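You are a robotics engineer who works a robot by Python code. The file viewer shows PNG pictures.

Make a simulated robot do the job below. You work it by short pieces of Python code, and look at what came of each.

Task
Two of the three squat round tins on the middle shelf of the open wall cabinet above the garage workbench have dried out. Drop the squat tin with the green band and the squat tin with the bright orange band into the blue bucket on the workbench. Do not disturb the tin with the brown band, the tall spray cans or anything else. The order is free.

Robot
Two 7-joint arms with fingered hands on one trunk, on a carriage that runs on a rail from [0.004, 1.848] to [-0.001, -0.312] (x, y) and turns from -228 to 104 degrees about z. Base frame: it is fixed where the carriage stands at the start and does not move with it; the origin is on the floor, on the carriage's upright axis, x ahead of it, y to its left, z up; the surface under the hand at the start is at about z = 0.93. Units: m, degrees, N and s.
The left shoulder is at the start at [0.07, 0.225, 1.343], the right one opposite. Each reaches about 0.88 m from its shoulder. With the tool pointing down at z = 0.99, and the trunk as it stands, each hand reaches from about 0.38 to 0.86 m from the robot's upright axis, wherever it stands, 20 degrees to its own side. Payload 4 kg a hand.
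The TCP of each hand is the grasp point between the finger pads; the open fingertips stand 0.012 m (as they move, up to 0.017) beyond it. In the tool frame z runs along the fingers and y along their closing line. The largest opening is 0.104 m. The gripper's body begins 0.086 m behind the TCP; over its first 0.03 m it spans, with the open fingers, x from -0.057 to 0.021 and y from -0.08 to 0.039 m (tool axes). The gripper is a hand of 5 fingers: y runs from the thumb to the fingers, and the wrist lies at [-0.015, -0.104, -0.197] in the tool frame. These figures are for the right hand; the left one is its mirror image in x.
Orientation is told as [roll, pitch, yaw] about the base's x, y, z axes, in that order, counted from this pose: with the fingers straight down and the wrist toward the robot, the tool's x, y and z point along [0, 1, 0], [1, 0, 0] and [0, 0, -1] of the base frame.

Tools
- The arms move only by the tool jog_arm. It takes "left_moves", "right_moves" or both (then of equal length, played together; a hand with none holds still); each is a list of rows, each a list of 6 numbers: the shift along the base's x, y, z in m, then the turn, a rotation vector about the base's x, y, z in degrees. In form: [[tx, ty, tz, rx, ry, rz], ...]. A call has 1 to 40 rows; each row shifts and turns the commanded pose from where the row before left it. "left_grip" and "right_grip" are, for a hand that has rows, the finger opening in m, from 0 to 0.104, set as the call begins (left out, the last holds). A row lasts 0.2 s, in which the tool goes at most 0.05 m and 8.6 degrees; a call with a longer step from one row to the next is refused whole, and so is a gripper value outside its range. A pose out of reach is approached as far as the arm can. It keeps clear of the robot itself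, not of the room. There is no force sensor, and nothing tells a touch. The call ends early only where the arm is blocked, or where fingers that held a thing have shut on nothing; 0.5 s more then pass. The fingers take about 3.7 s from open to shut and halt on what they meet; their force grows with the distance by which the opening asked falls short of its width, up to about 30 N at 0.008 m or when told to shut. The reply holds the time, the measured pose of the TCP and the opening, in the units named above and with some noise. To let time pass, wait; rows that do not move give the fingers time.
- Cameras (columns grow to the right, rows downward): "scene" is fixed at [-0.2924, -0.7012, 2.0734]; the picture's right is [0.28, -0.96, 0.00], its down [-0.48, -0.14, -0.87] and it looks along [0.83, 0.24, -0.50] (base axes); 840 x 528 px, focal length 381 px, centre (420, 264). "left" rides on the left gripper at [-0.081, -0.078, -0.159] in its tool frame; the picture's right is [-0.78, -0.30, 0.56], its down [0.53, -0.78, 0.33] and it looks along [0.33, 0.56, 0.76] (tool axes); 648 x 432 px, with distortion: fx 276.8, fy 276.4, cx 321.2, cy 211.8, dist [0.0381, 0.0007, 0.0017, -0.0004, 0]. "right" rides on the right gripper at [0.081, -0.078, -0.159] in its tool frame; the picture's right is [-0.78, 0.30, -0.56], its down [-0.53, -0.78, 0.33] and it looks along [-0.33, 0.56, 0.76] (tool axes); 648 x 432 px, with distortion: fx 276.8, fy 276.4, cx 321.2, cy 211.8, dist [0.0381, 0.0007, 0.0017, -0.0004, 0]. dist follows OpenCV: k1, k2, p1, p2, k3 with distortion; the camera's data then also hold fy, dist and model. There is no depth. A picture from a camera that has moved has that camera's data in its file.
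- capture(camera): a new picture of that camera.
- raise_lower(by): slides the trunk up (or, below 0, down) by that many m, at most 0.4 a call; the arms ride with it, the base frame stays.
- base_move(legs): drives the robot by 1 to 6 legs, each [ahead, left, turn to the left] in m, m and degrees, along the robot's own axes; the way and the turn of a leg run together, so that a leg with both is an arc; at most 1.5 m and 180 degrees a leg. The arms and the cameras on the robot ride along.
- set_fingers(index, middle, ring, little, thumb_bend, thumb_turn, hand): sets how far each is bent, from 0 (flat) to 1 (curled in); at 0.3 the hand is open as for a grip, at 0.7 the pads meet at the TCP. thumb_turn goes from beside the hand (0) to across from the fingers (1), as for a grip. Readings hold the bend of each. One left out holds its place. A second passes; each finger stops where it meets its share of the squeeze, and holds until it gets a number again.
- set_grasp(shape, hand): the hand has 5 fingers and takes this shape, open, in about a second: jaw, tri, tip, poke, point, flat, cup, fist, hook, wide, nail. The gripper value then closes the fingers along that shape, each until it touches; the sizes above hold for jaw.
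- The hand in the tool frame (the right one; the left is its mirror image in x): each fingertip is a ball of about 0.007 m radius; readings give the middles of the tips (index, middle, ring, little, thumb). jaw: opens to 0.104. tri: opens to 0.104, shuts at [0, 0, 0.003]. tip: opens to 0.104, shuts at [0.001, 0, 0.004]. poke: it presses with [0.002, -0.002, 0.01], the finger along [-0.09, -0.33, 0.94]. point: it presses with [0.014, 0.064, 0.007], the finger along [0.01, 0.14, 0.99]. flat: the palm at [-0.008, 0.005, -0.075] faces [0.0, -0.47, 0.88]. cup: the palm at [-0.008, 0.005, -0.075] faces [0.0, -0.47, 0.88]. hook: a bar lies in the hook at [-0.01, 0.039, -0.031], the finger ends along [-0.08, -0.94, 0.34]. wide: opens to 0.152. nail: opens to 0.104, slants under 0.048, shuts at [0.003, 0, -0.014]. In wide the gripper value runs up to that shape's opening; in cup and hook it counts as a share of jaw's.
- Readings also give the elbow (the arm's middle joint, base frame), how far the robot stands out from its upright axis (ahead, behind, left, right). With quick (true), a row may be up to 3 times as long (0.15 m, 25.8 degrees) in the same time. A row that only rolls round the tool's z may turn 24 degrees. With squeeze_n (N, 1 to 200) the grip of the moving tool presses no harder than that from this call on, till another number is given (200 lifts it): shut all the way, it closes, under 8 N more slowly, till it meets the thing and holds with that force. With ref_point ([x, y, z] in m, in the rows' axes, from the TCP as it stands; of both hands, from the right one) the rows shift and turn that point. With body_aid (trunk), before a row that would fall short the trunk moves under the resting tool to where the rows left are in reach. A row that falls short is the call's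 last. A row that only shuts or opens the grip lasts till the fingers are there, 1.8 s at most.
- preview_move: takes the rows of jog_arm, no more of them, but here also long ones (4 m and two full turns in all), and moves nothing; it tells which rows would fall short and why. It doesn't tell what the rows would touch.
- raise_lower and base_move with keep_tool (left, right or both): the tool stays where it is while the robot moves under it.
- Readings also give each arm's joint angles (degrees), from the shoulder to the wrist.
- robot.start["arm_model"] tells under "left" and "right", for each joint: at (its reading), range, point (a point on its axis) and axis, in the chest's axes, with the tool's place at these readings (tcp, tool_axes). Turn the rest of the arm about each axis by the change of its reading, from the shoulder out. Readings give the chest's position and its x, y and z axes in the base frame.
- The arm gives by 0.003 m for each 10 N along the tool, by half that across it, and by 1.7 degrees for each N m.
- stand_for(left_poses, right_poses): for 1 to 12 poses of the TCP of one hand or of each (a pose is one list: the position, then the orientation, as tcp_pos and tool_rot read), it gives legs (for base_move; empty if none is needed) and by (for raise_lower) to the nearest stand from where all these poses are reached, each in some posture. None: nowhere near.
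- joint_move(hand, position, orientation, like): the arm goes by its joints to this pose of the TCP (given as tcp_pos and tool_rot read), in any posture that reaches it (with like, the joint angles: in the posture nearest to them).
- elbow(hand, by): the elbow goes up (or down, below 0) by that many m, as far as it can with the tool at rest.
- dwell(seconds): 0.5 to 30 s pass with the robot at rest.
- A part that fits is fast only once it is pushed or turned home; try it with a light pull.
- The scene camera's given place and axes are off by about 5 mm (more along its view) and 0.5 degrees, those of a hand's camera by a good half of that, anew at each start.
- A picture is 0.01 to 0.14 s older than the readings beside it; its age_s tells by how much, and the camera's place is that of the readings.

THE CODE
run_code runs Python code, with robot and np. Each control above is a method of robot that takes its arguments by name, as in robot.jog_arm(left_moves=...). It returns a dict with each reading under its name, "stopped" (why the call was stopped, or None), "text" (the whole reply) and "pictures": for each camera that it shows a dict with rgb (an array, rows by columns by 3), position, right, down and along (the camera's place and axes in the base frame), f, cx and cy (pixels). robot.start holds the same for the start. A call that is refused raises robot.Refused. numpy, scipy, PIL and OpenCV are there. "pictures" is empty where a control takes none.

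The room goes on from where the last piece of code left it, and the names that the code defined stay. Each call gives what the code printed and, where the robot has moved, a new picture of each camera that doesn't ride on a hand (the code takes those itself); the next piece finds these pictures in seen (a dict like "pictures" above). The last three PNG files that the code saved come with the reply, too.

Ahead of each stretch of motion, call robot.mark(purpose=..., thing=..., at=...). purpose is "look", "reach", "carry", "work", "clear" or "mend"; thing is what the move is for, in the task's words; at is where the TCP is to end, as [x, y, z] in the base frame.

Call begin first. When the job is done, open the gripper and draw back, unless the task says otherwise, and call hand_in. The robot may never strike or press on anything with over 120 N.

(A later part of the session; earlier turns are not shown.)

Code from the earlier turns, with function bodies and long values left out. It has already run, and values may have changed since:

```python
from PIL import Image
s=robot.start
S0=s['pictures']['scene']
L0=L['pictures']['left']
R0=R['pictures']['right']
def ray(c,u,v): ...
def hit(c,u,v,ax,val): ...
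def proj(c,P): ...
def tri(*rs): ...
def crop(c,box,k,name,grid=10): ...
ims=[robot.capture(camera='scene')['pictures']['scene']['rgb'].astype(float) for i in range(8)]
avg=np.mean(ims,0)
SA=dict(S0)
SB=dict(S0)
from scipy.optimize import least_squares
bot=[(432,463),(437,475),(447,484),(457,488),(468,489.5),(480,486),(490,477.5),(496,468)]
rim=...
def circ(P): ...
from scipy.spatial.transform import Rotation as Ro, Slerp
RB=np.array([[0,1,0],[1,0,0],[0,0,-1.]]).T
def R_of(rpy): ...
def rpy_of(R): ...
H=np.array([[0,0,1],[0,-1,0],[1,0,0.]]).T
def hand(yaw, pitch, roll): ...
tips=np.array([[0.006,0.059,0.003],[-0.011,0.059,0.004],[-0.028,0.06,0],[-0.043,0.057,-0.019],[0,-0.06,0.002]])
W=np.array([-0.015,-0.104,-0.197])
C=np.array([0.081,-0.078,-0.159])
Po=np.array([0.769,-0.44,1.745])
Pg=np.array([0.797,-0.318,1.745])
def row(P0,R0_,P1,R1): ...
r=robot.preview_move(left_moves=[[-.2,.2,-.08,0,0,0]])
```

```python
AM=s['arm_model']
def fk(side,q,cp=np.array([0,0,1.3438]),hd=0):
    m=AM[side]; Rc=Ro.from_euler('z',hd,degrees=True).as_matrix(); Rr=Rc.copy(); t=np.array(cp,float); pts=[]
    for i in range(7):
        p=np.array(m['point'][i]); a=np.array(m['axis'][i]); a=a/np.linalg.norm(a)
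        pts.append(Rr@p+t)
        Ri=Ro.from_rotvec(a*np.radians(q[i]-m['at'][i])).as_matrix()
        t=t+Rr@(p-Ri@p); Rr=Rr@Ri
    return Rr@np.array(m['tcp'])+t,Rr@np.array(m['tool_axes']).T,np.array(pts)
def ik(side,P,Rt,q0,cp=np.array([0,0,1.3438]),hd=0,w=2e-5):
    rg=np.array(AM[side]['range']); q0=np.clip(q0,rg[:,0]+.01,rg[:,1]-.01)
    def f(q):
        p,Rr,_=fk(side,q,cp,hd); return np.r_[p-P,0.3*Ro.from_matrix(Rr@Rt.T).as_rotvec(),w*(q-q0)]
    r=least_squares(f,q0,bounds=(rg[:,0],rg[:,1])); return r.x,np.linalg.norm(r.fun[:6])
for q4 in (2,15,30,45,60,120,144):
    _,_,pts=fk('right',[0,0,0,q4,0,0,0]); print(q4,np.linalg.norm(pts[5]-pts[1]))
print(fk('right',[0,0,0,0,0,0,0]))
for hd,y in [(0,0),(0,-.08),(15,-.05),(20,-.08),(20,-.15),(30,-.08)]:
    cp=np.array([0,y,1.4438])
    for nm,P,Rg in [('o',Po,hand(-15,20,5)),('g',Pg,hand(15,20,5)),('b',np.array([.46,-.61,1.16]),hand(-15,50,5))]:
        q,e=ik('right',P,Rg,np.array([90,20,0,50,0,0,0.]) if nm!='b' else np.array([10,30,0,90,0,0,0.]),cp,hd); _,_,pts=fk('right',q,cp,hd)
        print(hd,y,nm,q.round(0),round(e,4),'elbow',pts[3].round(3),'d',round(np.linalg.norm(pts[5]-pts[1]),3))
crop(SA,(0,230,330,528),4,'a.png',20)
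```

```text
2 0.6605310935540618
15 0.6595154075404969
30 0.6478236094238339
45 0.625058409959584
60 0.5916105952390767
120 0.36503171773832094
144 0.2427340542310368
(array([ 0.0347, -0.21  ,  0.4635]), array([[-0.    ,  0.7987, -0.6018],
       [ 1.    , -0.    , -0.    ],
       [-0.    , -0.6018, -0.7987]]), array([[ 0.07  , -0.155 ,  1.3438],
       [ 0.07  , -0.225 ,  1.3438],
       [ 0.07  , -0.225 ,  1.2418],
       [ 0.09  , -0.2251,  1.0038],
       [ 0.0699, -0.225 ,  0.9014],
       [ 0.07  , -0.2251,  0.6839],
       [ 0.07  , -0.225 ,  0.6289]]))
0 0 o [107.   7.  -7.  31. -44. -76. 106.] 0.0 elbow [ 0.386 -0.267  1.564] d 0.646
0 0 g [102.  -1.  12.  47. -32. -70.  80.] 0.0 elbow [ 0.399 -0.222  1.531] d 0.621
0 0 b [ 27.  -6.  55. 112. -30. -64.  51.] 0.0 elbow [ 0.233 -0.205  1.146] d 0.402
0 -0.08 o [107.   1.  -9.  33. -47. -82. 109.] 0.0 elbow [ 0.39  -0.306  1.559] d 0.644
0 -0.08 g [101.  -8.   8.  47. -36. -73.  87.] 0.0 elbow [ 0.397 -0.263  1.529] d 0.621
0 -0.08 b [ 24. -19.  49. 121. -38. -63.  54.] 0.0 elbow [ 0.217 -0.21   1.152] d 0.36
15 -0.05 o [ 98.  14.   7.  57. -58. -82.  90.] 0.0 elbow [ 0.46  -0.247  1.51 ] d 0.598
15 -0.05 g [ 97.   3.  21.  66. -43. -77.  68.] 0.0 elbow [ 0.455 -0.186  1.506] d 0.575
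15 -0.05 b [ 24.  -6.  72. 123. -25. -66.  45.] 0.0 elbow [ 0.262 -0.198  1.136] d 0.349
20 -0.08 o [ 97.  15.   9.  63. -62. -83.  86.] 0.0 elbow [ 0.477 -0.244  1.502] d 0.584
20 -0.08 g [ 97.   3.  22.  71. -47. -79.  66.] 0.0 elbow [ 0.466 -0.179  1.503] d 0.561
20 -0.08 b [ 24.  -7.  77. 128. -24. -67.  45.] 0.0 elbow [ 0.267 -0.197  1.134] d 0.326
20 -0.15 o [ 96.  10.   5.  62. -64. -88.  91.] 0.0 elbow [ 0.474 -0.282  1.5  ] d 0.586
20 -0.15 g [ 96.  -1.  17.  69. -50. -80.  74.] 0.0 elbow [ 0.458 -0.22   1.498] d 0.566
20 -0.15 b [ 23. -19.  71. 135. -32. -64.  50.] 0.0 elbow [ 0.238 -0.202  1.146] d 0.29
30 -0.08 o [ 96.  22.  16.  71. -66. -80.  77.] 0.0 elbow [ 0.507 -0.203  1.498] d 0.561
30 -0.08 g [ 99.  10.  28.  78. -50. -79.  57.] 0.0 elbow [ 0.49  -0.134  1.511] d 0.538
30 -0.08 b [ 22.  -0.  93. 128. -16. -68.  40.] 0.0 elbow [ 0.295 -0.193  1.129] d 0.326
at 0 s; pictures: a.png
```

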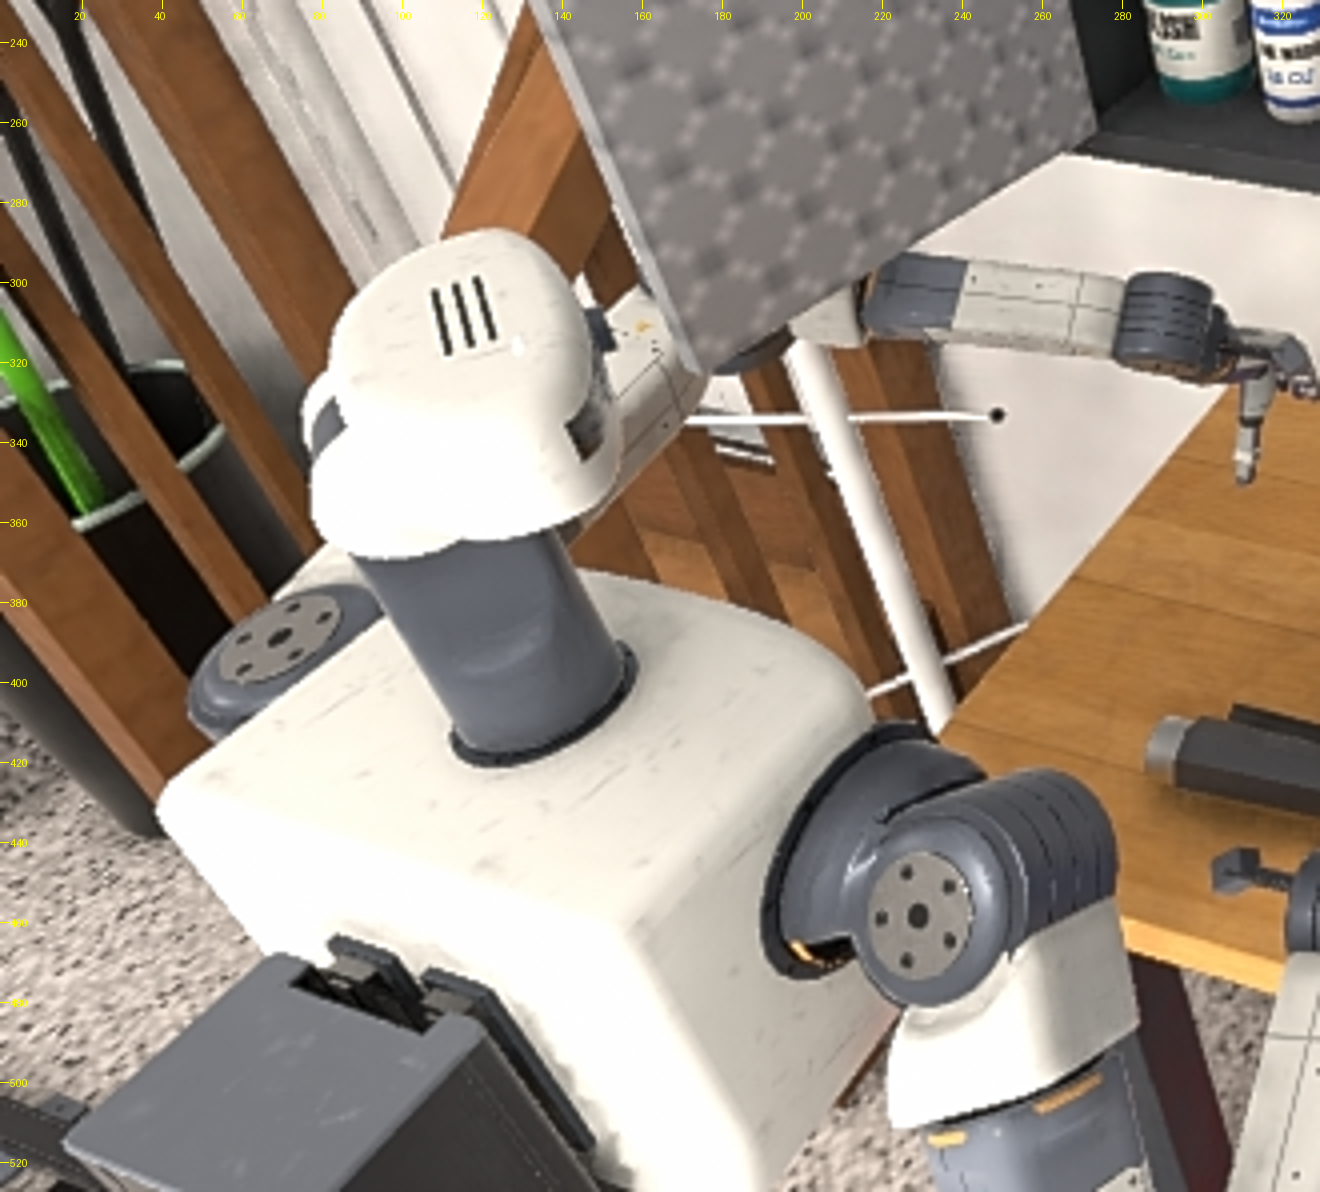

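```python
# white stand: two vertical planes
o1,d1=ray(S0,217,363); o2,d2=ray(L0,260,418)
t=np.linalg.solve(np.array([d1[:2],-d2[:2]]).T,(o2-o1)[:2]); print('pole',o1+t[0]*d1,o2+t[1]*d2)
pole=(o1+t[0]*d1)[:2]
print('rod end',hit(S0,249,333,2,hit(S0,206,334,1,pole[1])[2]))
ZS=1.697
def dbox(P,lo,hi):
    q=np.maximum(np.array(lo)-P,P-np.array(hi)); return np.linalg.norm(np.maximum(q,0),axis=1)+np.minimum(q.max(1),0)
def dcyl(P,c,r,z0,z1):
    q=np.stack([np.hypot(P[:,0]-c[0],P[:,1]-c[1])-r,np.maximum(z0-P[:,2],P[:,2]-z1)],1); return np.linalg.norm(np.maximum(q,0),axis=1)+np.minimum(q.max(1),0)
def ddoor(P,a,b):
    a=np.array(a);b=np.array(b);Ln=np.linalg.norm(b-a);e=(b-a)/Ln;n=np.array([-e[1],e[0]])
    Q=np.stack([(P[:,:2]-a)@e,(P[:,:2]-a)@n,P[:,2]],1); return dbox(Q,[0,-.01,1.42],[Ln,.01,2.3])
BK=np.array([.462,-.626])
def dbucket(P):
    Q=np.stack([np.hypot(P[:,0]-BK[0],P[:,1]-BK[1]),P[:,2]],1);a=np.array([.102,.93]);b=np.array([.138,1.195])
    t=np.clip((Q-a)@(b-a)/((b-a)@(b-a)),0,1); return np.linalg.norm(Q-a-t[:,None]*(b-a),axis=1)-.007
OBS=dict(bench=lambda P:dbox(P,[.27,-2,.88],[.9,.2,.93]),
 bot=lambda P:dbox(P,[.618,-.62,1.422],[.9,.1,1.447]),
 mid=lambda P:dbox(P,[.65,-.62,ZS-.018],[.9,.1,ZS]),
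 top=lambda P:dbox(P,[.645,-.62,ZS+.221],[.9,.1,ZS+.24]),
 bottles=lambda P:dbox(P,[.66,-.6,1.44],[.9,.08,1.66]),
 sideR=lambda P:dbox(P,[.618,-.63,1.422],[.9,-.605,2.3]),
 doorR=lambda P:ddoor(P,[.62,-.613],[.295,-.676]),doorL=lambda P:ddoor(P,[.62,.105],[.29,.163]),
 bucket=dbucket,purple=lambda P:dcyl(P,[.716,-.159],.034,ZS,ZS+.2),
 gun=lambda P:dbox(P,[.38,-.42,.93],[.52,0,1.02]),drills=lambda P:dbox(P,[.68,-.6,.93],[.85,-.15,1.16]),
 pad=lambda P:dbox(P,[.73,-.15,1.08],[.83,-.05,1.17]),
 stand=lambda P:dcyl(P,pole,.25,0,1.3))
HP=[(t,.008) for t in tips]+[([x,.063,z],.011) for x in (.008,-.012,-.03) for z in(-.025,-.05)]+[([-.047,.058,-.045],.011),([0,-.057,-.03],.011),([0,-.05,-.06],.018),([0,-.04,-.09],.022)]+[([x,y,z],.022) for x in(0,-.036) for y,z in[(.035,-.07),(0,-.095),(-.03,-.12)]]+[([-.015,-.06,-.14],.042),(W,.058),(C+[.004,-.007,-.009],.024)]
HPp=np.array([h[0] for h in HP],float);HPr=np.array([h[1] for h in HP])
def body(side,q,cp,hd,tin=False):
    p,Rr,pts=fk(side,q,cp,hd); hp=HPp*([1,1,1] if side=='right' else [-1,1,1])
    P=[hp@Rr.T+p,np.linspace(pts[1],pts[3],8),np.linspace(pts[3],pts[5],8)];r=[HPr,np.full(8,.06),np.full(8,.047)]
    if tin: P.append([p+Rr@[-.013,0,-.004]]);r.append([.054])
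    return np.vstack(P),np.concatenate(r)
def clear(side,qs,cp,hd,tin=False,lim=.08):
    out={}
    for i,q in enumerate(qs):
        P,r=body(side,q,cp,hd,tin)
        for n,f in OBS.items():
            d=(f(P)-r).min()
            if d<out.get(n,(lim,))[0]: out[n]=(round(float(d),3),i)
    return out
qL=np.array(s['left_joint angles']); qR=np.array(s['right_joint angles']); cp0=np.array([0,0,1.3438])
for PL in ([.40,.16,1.04],[.44,.12,1.05]):
    q1,e=ik('left',np.array(PL),R_of([0,0,0]),np.array([0,25,-45,120,-50,60,-20.]))
    qs=np.linspace(qL,q1,15); print(q1.round(1),e,clear('left',qs,cp0,0))
    for q in qs[::2]: p,_,pts=fk('left',q); print('  ',p.round(3),pts[3].round(3),pts[5].round(3))
    print('raised',clear('left',[q1],cp0+[0,0,.1],0),'turned',clear('left',[q1],cp0+[0,-.08,.1],15))
print('right',clear('right',[qR],cp0+[0,0,.1],0),clear('right',[qR],cp0+[0,-.08,.1],15),clear('right',[qR],cp0+[0,-.08,.1],0))
```

```text
pole [0.5857 0.4369 0.9239] [0.5857 0.4369 0.7294]
rod end [0.6368 0.278  1.0814]
[ -4.5 -22.9  -2.9 141.8 -19.1 -98.1 -16.2] 2.595155515606485e-05 {'bot': (0.014, 10), 'doorL': (0.01, 0), 'pad': (0.025, 0), 'stand': (-0.037, 2), 'drills': (0.056, 1), 'bench': (0.072, 10), 'bottles': (0.059, 10)}
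   [ 0.631 -0.051  1.132] [0.406 0.257 1.386] [ 0.526 -0.035  1.33 ]
   [ 0.445 -0.256  1.157] [0.408 0.229 1.304] [ 0.45  -0.088  1.305]
   [ 0.328 -0.318  1.335] [0.388 0.203 1.225] [ 0.39  -0.104  1.315]
   [ 0.365 -0.234  1.503] [0.349 0.179 1.154] [ 0.359 -0.084  1.337]
   [ 0.488 -0.076  1.519] [0.292 0.155 1.095] [ 0.353 -0.035  1.346]
   [0.569 0.065 1.378] [0.223 0.133 1.053] [0.353 0.033 1.328]
   [0.534 0.143 1.183] [0.145 0.112 1.031] [0.339 0.107 1.286]
   [0.4  0.16 1.04] [0.065 0.092 1.03 ] [0.296 0.175 1.237]
raised {'doorL': (0.025, 0), 'stand': (0.002, 0)} turned {'doorL': (0.038, 0), 'stand': (0.018, 0)}
[  2.2 -22.7  -9.1 133.8 -24.1 -98.8  -9.4] 2.2898052610924128e-05 {'bot': (0.003, 10), 'doorL': (0.01, 0), 'pad': (0.025, 0), 'stand': (-0.035, 2), 'drills': (0.049, 1), 'bench': (0.075, 11), 'bottles': (0.048, 10)}
   [ 0.631 -0.051  1.132] [0.406 0.257 1.386] [ 0.526 -0.035  1.33 ]
   [ 0.459 -0.253  1.155] [0.409 0.229 1.31 ] [ 0.456 -0.088  1.306]
   [ 0.346 -0.324  1.322] [0.392 0.203 1.235] [ 0.4   -0.108  1.312]
   [ 0.373 -0.256  1.488] [0.357 0.179 1.167] [ 0.368 -0.096  1.332]
   [ 0.49  -0.113  1.517] [0.308 0.155 1.11 ] [ 0.36  -0.058  1.344]
   [0.579 0.023 1.392] [0.245 0.133 1.067] [ 0.364 -0.     1.334]
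   [0.56  0.101 1.201] [0.175 0.111 1.041] [0.361 0.067 1.298]
   [0.44 0.12 1.05] [0.102 0.091 1.032] [0.336 0.135 1.247]
raised {'doorL': (0.016, 0), 'stand': (0.023, 0)} turned {'doorL': (0.017, 0), 'stand': (0.01, 0)}
right {'gun': (0.052, 0)} {'gun': (0.05, 0)} {'bucket': (0.045, 0), 'gun': (0.052, 0)}
at 0 s; pictures: none, as the robot has not moved
```

```python
from scipy.optimize import minimize
OBS['stand']=lambda P:dcyl(P,pole,.18,0,1.2)
cp1=cp0+[0,-.08,.1]
def mind(side,q,cp,hd,names):
    P,r=body(side,q,cp,hd); return np.array([(OBS[n](P)-r).min() for n in names])
def res(q1):
    qs=np.linspace(qL,q1,7); F=[fk('left',q) for q in qs]; Ps=np.array([f[0] for f in F])
    dev=(Ps-np.linspace(Ps[0],Ps[-1],7)).ravel()
    pts=F[-1][2]
    a=np.maximum(0,.10-mind('left',q1,cp0,0,['bench','gun','drills','pad','stand']))
    b=np.maximum(0,.10-mind('left',q1,cp1,15,['doorL','bot','stand']))
    return np.r_[dev,3*a,3*b,0.0006*(q1-qL),max(0,.24-pts[3][1])*2,max(0,.03-Ps[-1][1])*2,max(0,.3-pts[5][0])*2]
r=least_squares(res,np.array([35,15,-60,100,-80,40,-90.]),diff_step=1e-3); qL1=r.x
qs=np.linspace(qL,qL1,15); print(qL1.round(1),clear('left',qs,cp0,0,lim=.12))
for q in qs[::2]: p,Rr,pts=fk('left',q); print('  ',p.round(3),rpy_of(Rr).round(0),pts[3].round(3),pts[5].round(3),mind('left',q,cp0,0,['doorL','pad']))
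print('raised',clear('left',[qL1],cp0+[0,0,.1],0,lim=.15),'turned',clear('left',[qL1],cp1,15,lim=.15))
```

```text
[  98.3   34.   -86.5   72.4 -103.9   64.6  -92.8] {'bot': (-0.035, 11), 'bottles': (-0.02, 11), 'doorL': (-0.044, 9), 'gun': (0.113, 0), 'drills': (0.08, 0), 'pad': (0.016, 2), 'stand': (0.099, 14)}
   [ 0.631 -0.051  1.132] [-0.  0.  0.] [0.406 0.257 1.386] [ 0.526 -0.035  1.33 ] [0.0096 0.0254]
   [ 0.65  -0.029  1.15 ] [-5.  1.  5.] [0.404 0.278 1.387] [ 0.547 -0.006  1.347] [0.0051 0.0159]
   [ 0.669 -0.004  1.168] [-10.   2.  10.] [0.4   0.299 1.387] [0.566 0.026 1.364] [-0.0009  0.0414]
   [0.686 0.022 1.187] [-14.   4.  15.] [0.394 0.32  1.388] [0.582 0.06  1.381] [-0.01    0.0732]
   [0.703 0.05  1.207] [-19.   6.  19.] [0.387 0.34  1.388] [0.595 0.097 1.398] [-0.0353  0.1093]
   [0.717 0.081 1.227] [-24.   7.  23.] [0.379 0.36  1.388] [0.606 0.135 1.414] [-0.0396  0.1331]
   [0.73  0.114 1.248] [-29.   9.  27.] [0.37  0.38  1.388] [0.613 0.175 1.429] [0.     0.1614]
   [0.741 0.15  1.27 ] [-34.  12.  31.] [0.36  0.399 1.387] [0.617 0.217 1.444] [0.0416 0.1966]
raised {'bot': (0.03, 0), 'mid': (0.094, 0), 'bottles': (0.041, 0), 'doorL': (0.042, 0)} turned {'bot': (0.112, 0), 'bottles': (0.137, 0), 'doorL': (0.099, 0), 'stand': (0.135, 0)}
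at 0 s; pictures: none, as the robot has not moved
```

```python
def res(q1):
    qs=np.linspace(qL,q1,7); F=[fk('left',q) for q in qs]; Ps=np.array([f[0] for f in F])
    dev=(Ps-np.linspace(Ps[0],Ps[-1],7)).ravel()
    pts=F[-1][2]
    return np.r_[0.5*dev,2*(pts[5]-[.30,.17,1.17]),1*(pts[3]-[.08,.36,1.05]),1.*(Ps[-1]-[.48,.10,1.10]),0.0003*(q1-qL)]
r=least_squares(res,np.array([0,25,-45,120,-80,40,-90.])); qL1=r.x
qs=np.linspace(qL,qL1,29); print(qL1.round(1),clear('left',qs,cp0,0,lim=.12))
for q in qs[::4]: p,Rr,pts=fk('left',q); print('  ',p.round(3),rpy_of(Rr).round(0),pts[3].round(3),pts[5].round(3),mind('left',q,cp0,0,['doorL','pad']))
print('raised',clear('left',[qL1],cp0+[0,0,.1],0,lim=.15),'turned',clear('left',[qL1],cp1,15,lim=.15))
```

```text
[   5.7   34.2  -37.1  134.5 -194.4   58.4  -97.6] {'bot': (0.072, 0), 'bottles': (0.115, 0), 'doorL': (0.01, 0), 'gun': (0.02, 21), 'drills': (0.052, 5), 'pad': (0.025, 0), 'stand': (0.01, 9), 'bench': (0.11, 21)}
   [ 0.631 -0.051  1.132] [-0.  0.  0.] [0.406 0.257 1.386] [ 0.526 -0.035  1.33 ] [0.0096 0.0254]
   [ 0.588 -0.083  1.086] [-8.  1. -7.] [0.405 0.278 1.312] [ 0.494 -0.029  1.282] [0.069  0.0631]
   [ 0.554 -0.101  1.064] [-17.  -0. -10.] [0.386 0.299 1.24 ] [ 0.462 -0.012  1.248] [0.11   0.0961]
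   [ 0.531 -0.1    1.058] [-25.  -4.  -9.] [0.351 0.321 1.177] [0.433 0.014 1.223] [0.1419 0.1202]
   [ 0.52  -0.079  1.059] [-32.  -8.  -4.] [0.303 0.342 1.124] [0.404 0.048 1.203] [0.1652 0.1351]
   [ 0.513 -0.036  1.063] [-37. -13.   3.] [0.244 0.364 1.086] [0.372 0.087 1.186] [0.1781 0.1517]
   [0.504 0.023 1.069] [-39. -18.  11.] [0.18  0.385 1.064] [0.337 0.128 1.174] [0.1802 0.1785]
   [0.488 0.09  1.08 ] [-38. -25.  19.] [0.114 0.406 1.059] [0.298 0.167 1.169] [0.1802 0.2343]
raised {'doorL': (0.093, 0), 'gun': (0.144, 0), 'stand': (0.088, 0)} turned {'doorL': (0.099, 0), 'stand': (0.068, 0)}
at 0 s; pictures: none, as the robot has not moved
```

```python
rg=np.array(AM['left']['range'])
def res(q1):
    qs=np.linspace(qL,q1,7); F=[fk('left',q) for q in qs]; Ps=np.array([f[0] for f in F])
    dev=(Ps-np.linspace(Ps[0],Ps[-1],7)).ravel()
    pts=F[-1][2]
    return np.r_[0.5*dev,2*(pts[5]-[.31,.13,1.16]),1*(pts[3]-[.08,.32,1.04]),1.*(Ps[-1]-[.50,.05,1.13]),0.0003*(q1-qL)]
r=least_squares(res,np.array([0,25,-45,120,-120,40,-90.]),bounds=(rg[:,0]+10,rg[:,1]-10)); qL1=r.x
qs=np.linspace(qL,qL1,29); print(qL1.round(1),clear('left',qs,cp0,0,lim=.12))
PR,rR=body('right',qR,cp0,0)
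for q in qs[::4]:
    p,Rr,pts=fk('left',q); P,r_=body('left',q,cp0,0)
    print('  ',p.round(3),rpy_of(Rr).round(0),pts[3].round(3),pts[5].round(3),mind('left',q,cp0,0,['doorL','pad']),(np.linalg.norm(P[:,None]-PR,axis=2)-r_[:,None]-rR).min().round(3))
print('raised',clear('left',[qL1],cp0+[0,0,.1],0,lim=.15),'turned',clear('left',[qL1],cp1,15,lim=.15),fk('left',qL1,cp1,15)[0])
```

```text
[   6.9   26.5  -36.4  129.8 -154.    52.4   13.8] {'bot': (0.072, 0), 'bottles': (0.115, 0), 'doorL': (0.01, 0), 'gun': (-0.004, 27), 'drills': (0.054, 3), 'pad': (0.025, 0), 'stand': (0.015, 9), 'bench': (0.082, 28)}
   [ 0.631 -0.051  1.132] [-0.  0.  0.] [0.406 0.257 1.386] [ 0.526 -0.035  1.33 ] [0.0096 0.0254] 0.329
   [ 0.572 -0.106  1.087] [-19.  10.   5.] [0.406 0.271 1.312] [ 0.493 -0.036  1.284] [0.0661 0.0773] 0.247
   [ 0.524 -0.144  1.073] [-36.  22.  11.] [0.389 0.286 1.242] [ 0.461 -0.026  1.252] [0.1051 0.1254] 0.189
   [ 0.493 -0.16   1.079] [-52.  37.  15.] [0.357 0.302 1.177] [ 0.434 -0.005  1.229] [0.137  0.1656] 0.171
   [ 0.48  -0.151  1.091] [-69.  54.  18.] [0.311 0.318 1.122] [0.408 0.025 1.209] [0.1615 0.1985] 0.189
   [ 0.479 -0.118  1.099] [-91.  69.  13.] [0.255 0.334 1.079] [0.382 0.062 1.191] [0.1761 0.2197] 0.213
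   [ 0.48  -0.065  1.1  ] [-148.   81.  -27.] [0.191 0.35  1.051] [0.352 0.102 1.175] [0.1802 0.2304] 0.242
   [0.474 0.    1.094] [135.  76. -88.] [0.123 0.366 1.038] [0.318 0.144 1.163] [0.1802 0.2475] 0.282
raised {'doorL': (0.099, 0), 'gun': (0.094, 0), 'stand': (0.103, 0)} turned {'doorL': (0.101, 0), 'gun': (0.101, 0), 'stand': (0.131, 0)} [0.458  0.0429 1.1942]
at 0 s; pictures: none, as the robot has not moved
```

```python
for qL1 in (np.array([8,18,-32,118,-118,25,-98.]),np.array([5,15,-28,118,-118,20,-98.])):
    qs=np.linspace(qL,qL1,29); print(qL1.round(1),clear('left',qs,cp0,0,lim=.12))
    for q in qs[::4]:
        p,Rr,pts=fk('left',q); P,r_=body('left',q,cp0,0)
        print('  ',p.round(3),rpy_of(Rr).round(0),pts[3].round(3),pts[5].round(3),mind('left',q,cp0,0,['doorL','pad']),(np.linalg.norm(P[:,None]-PR,axis=2)-r_[:,None]-rR).min().round(3))
    print('raised',clear('left',[qL1],cp0+[0,0,.1],0,lim=.15),'turned',clear('left',[qL1],cp1,15,lim=.15),fk('left',qL1,cp1,15)[0])
```

```text
[   8.   18.  -32.  118. -118.   25.  -98.] {'bot': (0.072, 0), 'bottles': (0.115, 0), 'doorL': (0.01, 0), 'gun': (0.029, 10), 'drills': (0.041, 3), 'pad': (0.025, 0), 'stand': (0.022, 9), 'bench': (0.103, 25)}
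   [ 0.631 -0.051  1.132] [-0.  0.  0.] [0.406 0.257 1.386] [ 0.526 -0.035  1.33 ] [0.0096 0.0254] 0.329
   [ 0.557 -0.123  1.089] [-16.  10.  -9.] [0.407 0.264 1.314] [ 0.497 -0.043  1.288] [0.063  0.0871] 0.238
   [ 0.494 -0.176  1.084] [-35.  15. -16.] [0.392 0.272 1.243] [ 0.471 -0.038  1.259] [0.0999 0.1461] 0.173
   [ 0.451 -0.205  1.106] [-54.  18. -22.] [0.362 0.281 1.178] [ 0.451 -0.022  1.236] [0.1319 0.1903] 0.146
   [ 0.435 -0.206  1.138] [-73.  18. -24.] [0.319 0.29  1.121] [0.434 0.005 1.213] [0.1574 0.2085] 0.143
   [ 0.439 -0.18   1.166] [-89.  18. -22.] [0.264 0.299 1.074] [0.417 0.041 1.188] [0.1687 0.2031] 0.16
   [ 0.454 -0.13   1.181] [-102.   18.  -16.] [0.201 0.31  1.041] [0.395 0.085 1.161] [0.1539 0.1939] 0.197
   [ 0.468 -0.062  1.181] [-112.   20.   -8.] [0.132 0.32  1.023] [0.367 0.132 1.135] [0.1703 0.1894] 0.246
raised {'doorL': (0.07, 0), 'stand': (0.141, 0)} turned {'doorL': (0.07, 0)} [ 0.4681 -0.0189  1.2806]
[   5.   15.  -28.  118. -118.   20.  -98.] {'bot': (0.072, 0), 'bottles': (0.115, 0), 'doorL': (0.01, 0), 'gun': (0.037, 9), 'drills': (0.039, 3), 'pad': (0.025, 0), 'stand': (0.025, 9), 'bench': (0.096, 22)}
   [ 0.631 -0.051  1.132] [-0.  0.  0.] [0.406 0.257 1.386] [ 0.526 -0.035  1.33 ] [0.0096 0.0254] 0.329
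   [ 0.554 -0.131  1.091] [-18.  10. -10.] [0.407 0.261 1.311] [ 0.495 -0.046  1.289] [0.0632 0.0904] 0.231
   [ 0.488 -0.19   1.093] [-38.  15. -18.] [0.391 0.267 1.238] [ 0.468 -0.043  1.261] [0.1008 0.1518] 0.163
   [ 0.447 -0.219  1.123] [-59.  16. -23.] [0.36  0.273 1.171] [ 0.448 -0.027  1.239] [0.1334 0.1969] 0.141
   [ 0.437 -0.216  1.162] [-78.  16. -24.] [0.314 0.28  1.112] [0.432 0.001 1.216] [0.1591 0.209 ] 0.143
   [ 0.449 -0.182  1.193] [-95.  16. -21.] [0.256 0.288 1.066] [0.417 0.04  1.19 ] [0.1572 0.1947] 0.172
   [ 0.471 -0.12   1.205] [-109.   17.  -14.] [0.189 0.296 1.033] [0.396 0.086 1.16 ] [0.148 0.18 ] 0.22
   [ 0.487 -0.037  1.199] [-119.   19.   -4.] [0.116 0.304 1.016] [0.365 0.137 1.13 ] [0.1756 0.1752] 0.277
raised {'bot': (0.146, 0), 'doorL': (0.076, 0), 'stand': (0.136, 0)} turned {'doorL': (0.077, 0)} [0.4805 0.0102 1.2985]
at 0 s; pictures: none, as the robot has not moved
```

```python
def line(P0,R0_,P1,R1,n):
    sl=Slerp([0,1],Ro.from_matrix([R0_,R1])); return [(P0+(P1-P0)*t,sl(t).as_matrix()) for t in np.arange(1,n+1)/n]
def follow(side,path,q,cp,hd):
    qs=[];em=0
    for P,Rt in path:
        q,e=ik(side,P,Rt,q,cp,hd); qs.append(q); em=max(em,e)
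    return np.array(qs),em
def rows(P0,R0_,path):
    out=[]
    for P,Rt in path: out.append(row(P0,R0_,P,Rt)); P0,R0_=P,Rt
    return out
PL0=np.array(s['left_tcp_pos']);RL0=R_of(s['left_tool_rot'])
for PL,rp in [([.52,.06,1.10],[0,-45,0]),([.50,.04,1.10],[0,-45,-25]),([.48,.04,1.10],[-20,-40,-15])]:
    path=line(PL0,RL0,np.array(PL),R_of(rp),8)
    qs,e=follow('left',path,qL,cp0,0); print(qs[-1].round(0),e,clear('left',qs,cp0,0,lim=.12))
    for q in qs[::2].tolist()+[qs[-1]]: p,Rr,pts=fk('left',q); print('  ',p.round(3),pts[3].round(3),pts[5].round(3))
    print('raised',clear('left',[qs[-1]],cp0+[0,0,.1],0,lim=.15),'turned',clear('left',[qs[-1]],cp1,15,lim=.15))
    print(robot.preview_move(left_moves=rows(PL0,RL0,path))['text'][:150])
```

```text
[ 109.   -0. -147.  127. -164.  103.  -26.] 0.007280341477931849 {'bot': (0.106, 0), 'doorL': (-0.014, 7), 'gun': (0.054, 5), 'drills': (0.095, 0), 'pad': (0.041, 0), 'stand': (0.11, 4)}
   [ 0.618 -0.036  1.127] [0.404 0.277 1.386] [ 0.495 -0.021  1.314]
   [ 0.59  -0.009  1.119] [0.398 0.308 1.38 ] [0.433 0.006 1.278]
   [0.562 0.019 1.112] [0.394 0.327 1.365] [0.377 0.034 1.237]
   [0.534 0.046 1.104] [0.395 0.246 1.443] [0.328 0.061 1.19 ]
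   [0.519 0.056 1.102] [0.396 0.214 1.44 ] [0.306 0.067 1.17 ]
raised {'doorL': (-0.051, 0), 'gun': (0.142, 0)} turned {'doorL': (-0.051, 0), 'stand': (0.117, 0)}
left hand would fall short: row 8 (row 8: joint 3, 5 at its end (1 is at the shoulder); short by 0.008 m and 2.0 degrees; another posture of the arm r
[ 121.   -9. -147.  133. -164.   92.  -24.] 0.08347752827341619 {'bot': (0.107, 0), 'doorL': (-0.06, 7), 'gun': (0.057, 6), 'drills': (0.09, 0), 'pad': (0.044, 0), 'stand': (0.102, 3)}
   [ 0.615 -0.039  1.127] [0.403 0.285 1.384] [ 0.494 -0.014  1.313]
   [ 0.582 -0.016  1.119] [0.391 0.335 1.37 ] [0.431 0.03  1.277]
   [0.549 0.003 1.114] [0.369 0.251 1.504] [0.377 0.067 1.241]
   [0.505 0.    1.12 ] [0.364 0.185 1.511] [0.315 0.059 1.221]
   [ 0.48  -0.002  1.124] [0.365 0.16  1.501] [0.282 0.059 1.209]
raised {'doorL': (-0.06, 0)} turned {'doorL': (-0.06, 0)}
left hand would fall short: row 5, 6, 7, 8 (row 5: joint 5 at its end (1 is at the shoulder); short by 0.008 m and 2.0 degrees; another posture of the
[  -5.   11.  -18.  133. -161.   45. -172.] 0.026213897381348845 {'bot': (0.106, 0), 'doorL': (0.022, 0), 'gun': (0.057, 7), 'drills': (0.091, 0), 'pad': (0.046, 0), 'stand': (0.079, 4), 'bench': (0.101, 5)}
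   [ 0.613 -0.039  1.127] [0.402 0.291 1.382] [ 0.494 -0.009  1.314]
   [ 0.575 -0.016  1.119] [0.386 0.352 1.361] [0.432 0.045 1.281]
   [0.539 0.005 1.117] [0.36  0.404 1.33 ] [0.384 0.094 1.252]
   [0.5   0.033 1.104] [0.094 0.247 1.005] [0.336 0.155 1.194]
   [0.48 0.04 1.1 ] [0.06  0.282 1.008] [0.312 0.17  1.171]
raised {'doorL': (0.091, 0), 'gun': (0.141, 0)} turned {'doorL': (0.094, 0), 'stand': (0.133, 0)}
left hand would fall short: row 5, 6, 7, 8 (row 5: joint 5 at its end (1 is at the shoulder); short by 0.009 m and 2.0 degrees; another posture of the
at 0 s; pictures: scene
```

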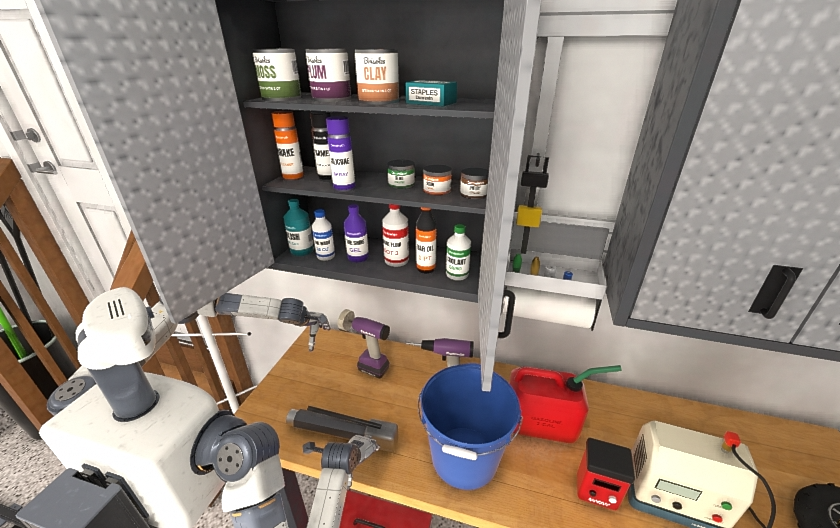

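```python
def res(x):
    q1=np.r_[x,qL[6]]
    qs=np.linspace(qL,q1,7); F=[fk('left',q) for q in qs]; Ps=np.array([f[0] for f in F])
    dev=(Ps-np.linspace(Ps[0],Ps[-1],7)).ravel()
    pts=F[-1][2]
    return np.r_[0.7*dev,np.array([2,2,5])*(pts[5]-[.33,.12,1.185]),1*(pts[3]-[.15,.36,1.07]),np.array([1,1,3])*(Ps[-1]-[.50,.05,1.12])]
r=least_squares(res,np.array([10,25,-45,120,-140,40.]),bounds=(rg[:6,0]+10,rg[:6,1]-10)); qL1=np.r_[r.x,qL[6]]
qs=np.linspace(qL,qL1,29); print(qL1.round(1),clear('left',qs,cp0,0,lim=.12))
for q in qs[::4]:
    p,Rr,pts=fk('left',q); P,r_=body('left',q,cp0,0)
    print('  ',p.round(3),rpy_of(Rr).round(0),pts[3].round(3),pts[5].round(3),mind('left',q,cp0,0,['doorL','pad']),(np.linalg.norm(P[:,None]-PR,axis=2)-r_[:,None]-rR).min().round(3))
print('raised',clear('left',[qL1],cp0+[0,0,.1],0,lim=.15),'turned',clear('left',[qL1],cp1,15,lim=.15),fk('left',qL1,cp1,15)[0])
print('gun lever',tri(ray(S0,382,425),ray(R0,408,150)), hit(S0,309,406,2,1.0), hit(S0,292,424,2,.93))
```

```text
[  21.2   33.7  -44.8  127.3 -154.    43.8  -98.5] {'bot': (0.072, 0), 'bottles': (0.115, 0), 'doorL': (0.01, 0), 'gun': (0.042, 17), 'drills': (0.05, 4), 'pad': (0.025, 0), 'stand': (0.007, 11), 'bench': (0.115, 12)}
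   [ 0.631 -0.051  1.132] [-0.  0.  0.] [0.406 0.257 1.386] [ 0.526 -0.035  1.33 ] [0.0096 0.0254] 0.329
   [ 0.584 -0.087  1.093] [-10.   4.  -6.] [0.406 0.277 1.324] [ 0.501 -0.027  1.292] [0.0628 0.0648] 0.28
   [ 0.543 -0.112  1.075] [-21.   6. -11.] [0.393 0.298 1.264] [ 0.476 -0.011  1.263] [0.0981 0.1018] 0.239
   [ 0.512 -0.123  1.073] [-32.   5. -13.] [0.368 0.319 1.209] [0.453 0.012 1.242] [0.1278 0.1315] 0.218
   [ 0.491 -0.119  1.08 ] [-42.   3. -13.] [0.333 0.34  1.161] [0.43  0.041 1.224] [0.1525 0.153 ] 0.215
   [ 0.478 -0.101  1.091] [-50.   1. -11.] [0.29  0.361 1.123] [0.406 0.075 1.208] [0.1613 0.1684] 0.228
   [ 0.468 -0.071  1.102] [-56.  -3.  -6.] [0.241 0.382 1.094] [0.379 0.111 1.196] [0.1653 0.1836] 0.237
   [ 0.458 -0.033  1.112] [-60.  -6.  -1.] [0.188 0.402 1.078] [0.349 0.147 1.187] [0.1498 0.2023] 0.252
raised {'doorL': (0.067, 0), 'stand': (0.132, 0)} turned {'doorL': (0.063, 0)} [0.451  0.0062 1.2124]
gun lever (array([ 0.4316, -0.3634,  1.0162]), [0.005637886241929087, 0.0056378862419291685]) [ 0.4484 -0.0874  1.    ] [ 0.4126 -0.0305  0.93  ]
at 0 s; pictures: none, as the robot has not moved
```

```python
qL1=np.array([20,31,-43,126,-151,44,-98.5])
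print(clear('left',np.linspace(qL,qL1,29),cp0,0))
p,Rr,_=fk('left',qL1)
robot.mark(purpose='clear',thing='left arm, out from under the cabinet door so the trunk can rise',at=[float(x) for x in p])
r=robot.joint_move(hand='left',position=p.tolist(),orientation=rpy_of(Rr).tolist(),like=qL1.tolist()); print(r['text'])
```

```text
{'bot': (0.072, 0), 'doorL': (0.01, 0), 'pad': (0.025, 0), 'drills': (0.048, 4), 'gun': (0.039, 16), 'stand': (0.009, 11)}
time: 2.6
left_tcp_pos: [0.4583, -0.0422, 1.1157]
left_tool_rot: [-63.5, -3.1, -1.1]
left_finger_gap: 0.1038
left_shape: jaw
left_bend: [0.3, 0.3, 0.3, 0.3, 0.3, 0.97]
left_fingertips: [[-0.0058, 0.0583, 0.003], [0.0114, 0.0586, 0.0039], [0.0271, 0.0607, 0.0], [0.0426, 0.0564, -0.0192], [0.0001, -0.0593, 0.002]]
left_joint angles: [38.1, 42.0, -64.4, 126.1, -163.6, 36.2, -71.2]
left_elbow: [0.2368, 0.4379, 1.1399]
right_tcp_pos: [0.3038, -0.3337, 0.9805]
right_tool_rot: [0.2, 0.0, 0.0]
right_finger_gap: 0.1038
right_shape: jaw
right_bend: [0.3, 0.3, 0.3, 0.3, 0.3, 0.97]
right_fingertips: [[0.0065, 0.0583, 0.0033], [-0.0111, 0.0592, 0.004], [-0.0281, 0.0589, -0.0001], [-0.0429, 0.0572, -0.0191], [-0.0002, -0.0596, 0.0026]]
right_joint angles: [-40.7, 27.6, 23.9, 143.7, 31.3, -69.4, 9.9]
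right_elbow: [-0.111, -0.3898, 1.1055]
trunk travel left (down, up): [-0.838, 0.102]
robot x, y, heading: [-0.0004, -0.0019, -0.0]
stands out: [0.535, 0.228, 2.068, 0.533]
chest position: [0.0001, 0.0011, 1.3442]
chest axes: [[1.0, 0.0, 0.0002], [0.0, 1.0, -0.0001], [-0.0002, 0.0001, 1.0]]
at 3 s; pictures: scene
```

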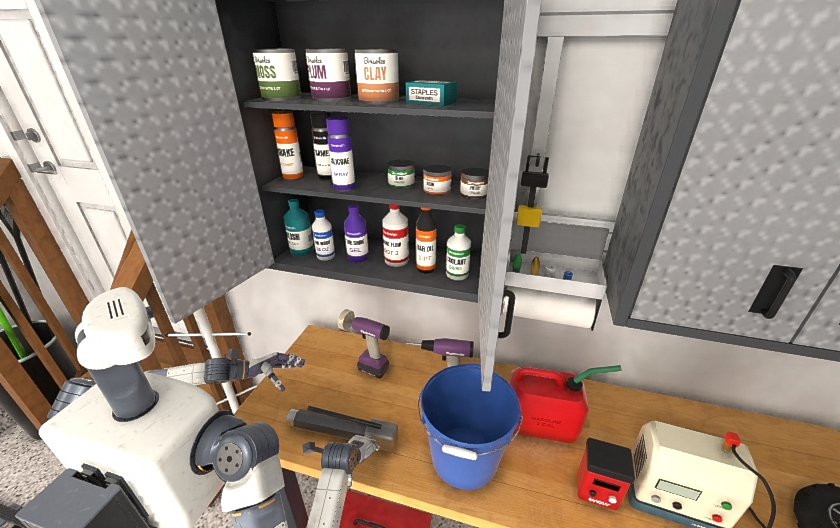

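```python
qL1=np.array(r['left_joint angles'])
print('raised',clear('left',[qL1],cp0+[0,0,.1],0,lim=.15),'turned',clear('left',[qL1],cp1,15,lim=.15))
L1=robot.capture(camera='left')['pictures']['left']
robot.mark(purpose='reach',thing='squat tin with the bright orange band',at=[0.304,-0.334,1.08])
r=robot.raise_lower(by=0.1); print(r['stopped'],r['right_tcp_pos'],r['chest position'])
L2=robot.capture(camera='left')['pictures']['left']; R2=robot.capture(camera='right')['pictures']['right']
crop(L2,(0,0,648,432),2,'l.png',40); crop(R2,(0,0,648,432),2,'r.png',40)
```

```text
raised {'doorL': (0.064, 0), 'stand': (0.106, 0)} turned {'doorL': (0.059, 0)}
None [0.3031, -0.3338, 1.0797] [0.0003, 0.0006, 1.444]
at 4 s; pictures: scene, l.png, r.png
```

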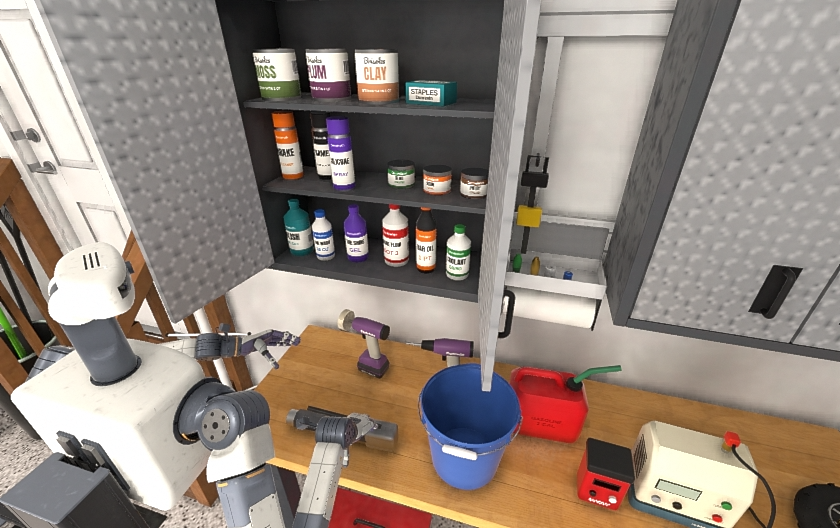

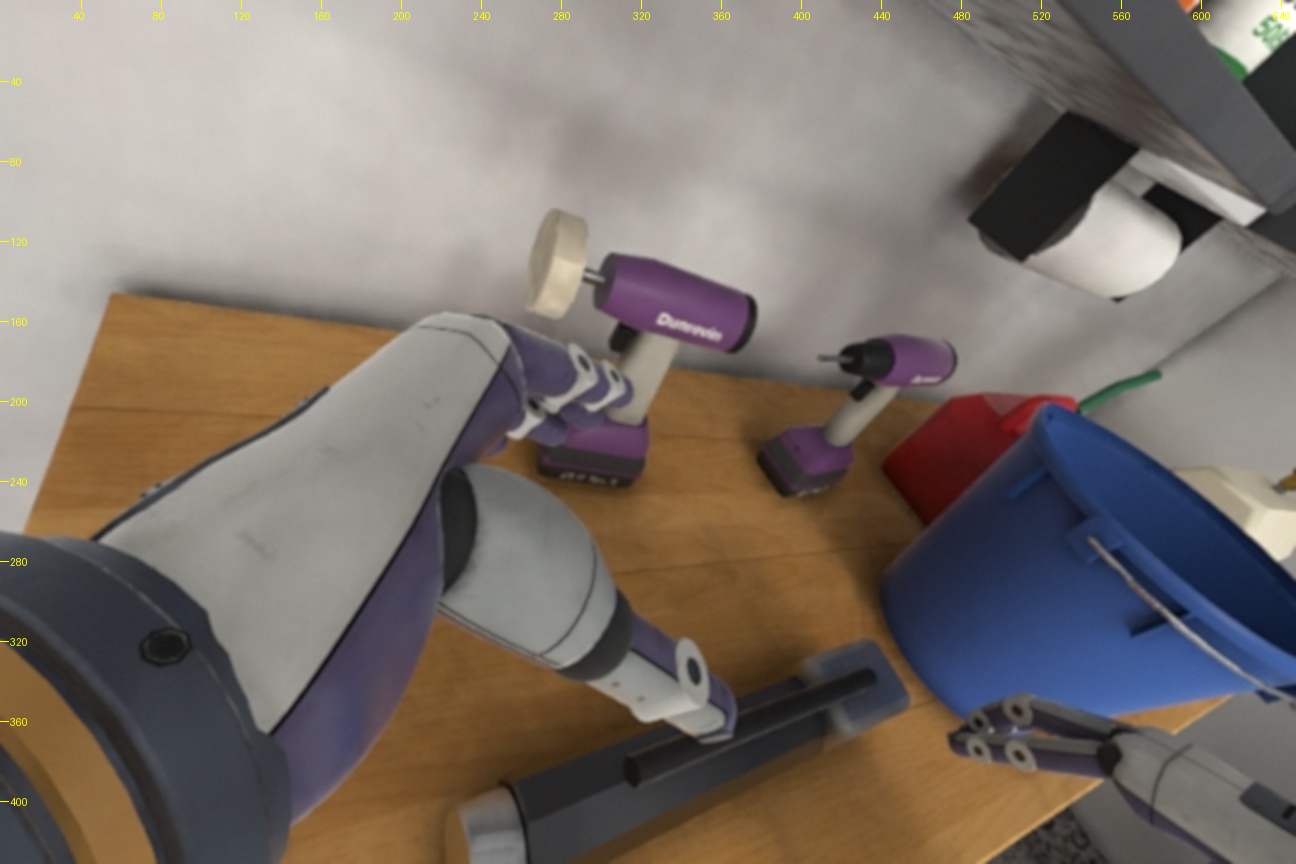

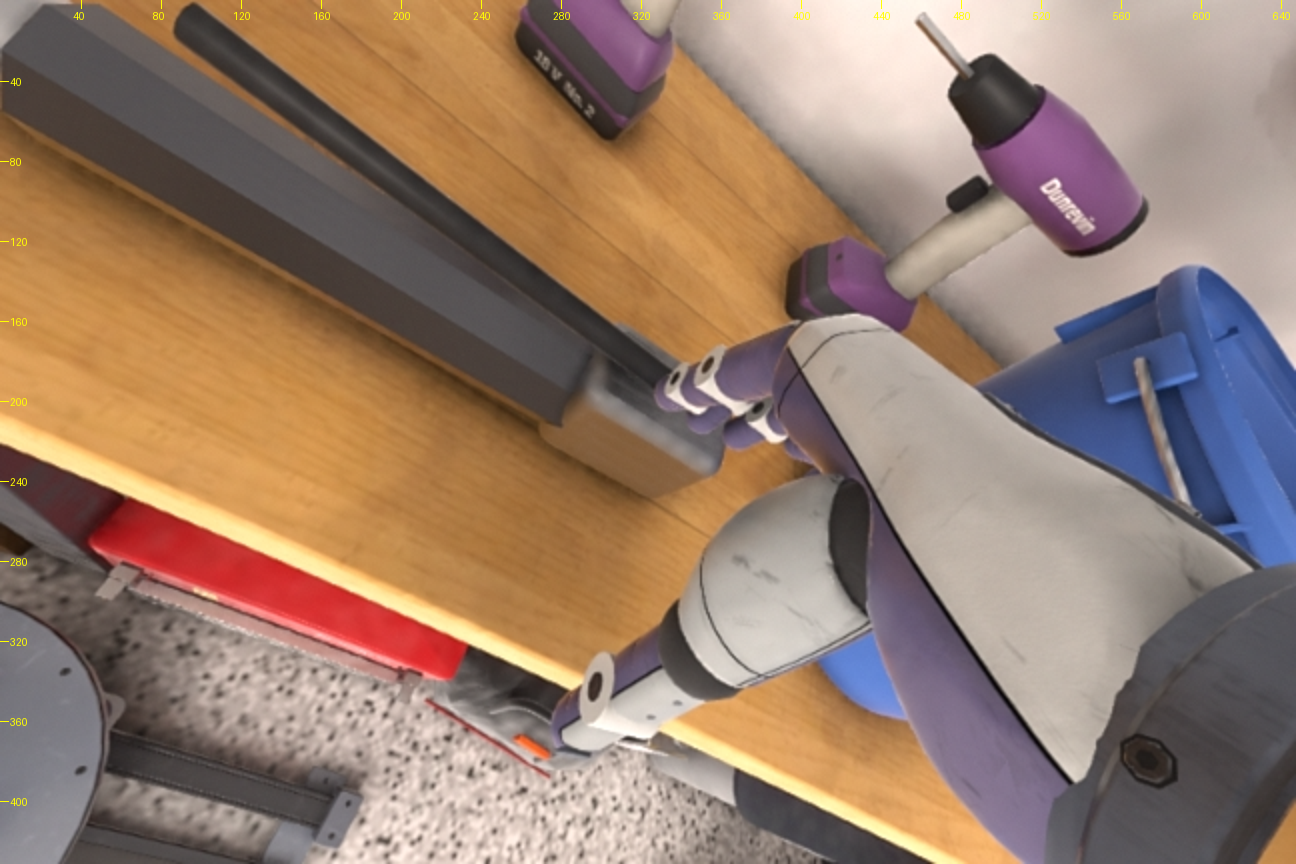

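```python
from PIL import ImageDraw
def ring(c,r_,z,n=48):
    a=np.linspace(0,2*np.pi,n); return np.stack([c[0]+r_*np.cos(a),c[1]+r_*np.sin(a),np.full(n,z)],1)
def over(c,curves,name,k=2,box=None,gain=1):
    box=box or (0,0,c['rgb'].shape[1],c['rgb'].shape[0])
    c2=dict(c);c2['rgb']=np.clip(c['rgb']*float(gain),0,255).astype(np.uint8)
    crop(c2,box,k,name,20 if k>2 else 40); im=Image.open(name); d=ImageDraw.Draw(im)
    for P in curves:
        uv=(proj(c,np.array(P,float))-box[:2]+.5)*k; d.line([tuple(x) for x in uv],fill='cyan')
    im.save(name)
over(L2,[ring(BK,.143,1.195),ring(BK,.104,.93),np.linspace([.618,-.3,1.422],[.618,-.62,1.422],9),np.linspace([.618,-.3,1.447],[.618,-.62,1.447],9)],'l.png')
robot.mark(purpose='reach',thing='squat tin with the bright orange band',at=[0.38,-0.244,1.08])
r=robot.base_move(legs=[[0,0,15]]); print(r['text'])
def state(r):
    global Pc,Rc,qc,cp,hd
    Pc=np.array(r['right_tcp_pos']);Rc=R_of(r['right_tool_rot']);qc=np.array(r['right_joint angles']);cp=np.array(r['chest position']);hd=r['robot x, y, heading'][2]
state(r)
```

```text
time: 5.9
left_tcp_pos: [0.4547, 0.0768, 1.2156]
left_tool_rot: [-63.4, -3.1, 14.0]
left_finger_gap: 0.1038
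left_shape: jaw
left_bend: [0.3, 0.3, 0.3, 0.3, 0.3, 0.97]
left_fingertips: [[-0.0058, 0.0583, 0.003], [0.0114, 0.0586, 0.0039], [0.0271, 0.0607, 0.0], [0.0426, 0.0564, -0.0192], [0.0001, -0.0593, 0.002]]
left_joint angles: [38.1, 41.8, -64.3, 126.1, -163.4, 36.3, -71.3]
left_elbow: [0.117, 0.484, 1.2361]
right_tcp_pos: [0.3806, -0.2443, 1.0811]
right_tool_rot: [0.0, 0.0, 15.0]
right_finger_gap: 0.1038
right_shape: jaw
right_bend: [0.3, 0.3, 0.3, 0.3, 0.3, 0.97]
right_fingertips: [[0.0065, 0.0583, 0.0033], [-0.0111, 0.0592, 0.004], [-0.0281, 0.0589, -0.0001], [-0.0429, 0.0572, -0.0191], [-0.0002, -0.0596, 0.0026]]
right_joint angles: [-40.7, 27.6, 23.9, 143.8, 31.4, -69.5, 9.9]
right_elbow: [-0.0043, -0.4046, 1.2048]
trunk travel left (down, up): [-0.938, 0.002]
robot x, y, heading: [0.0023, -0.0006, 15.1]
stands out: [0.661, 0.261, 2.029, 0.547]
chest position: [0.0, -0.0003, 1.4432]
chest axes: [[0.9659, 0.2591, 0.0], [-0.2591, 0.9659, 0.0004], [0.0001, -0.0004, 1.0]]
at 6 s; pictures: scene, l.png
```

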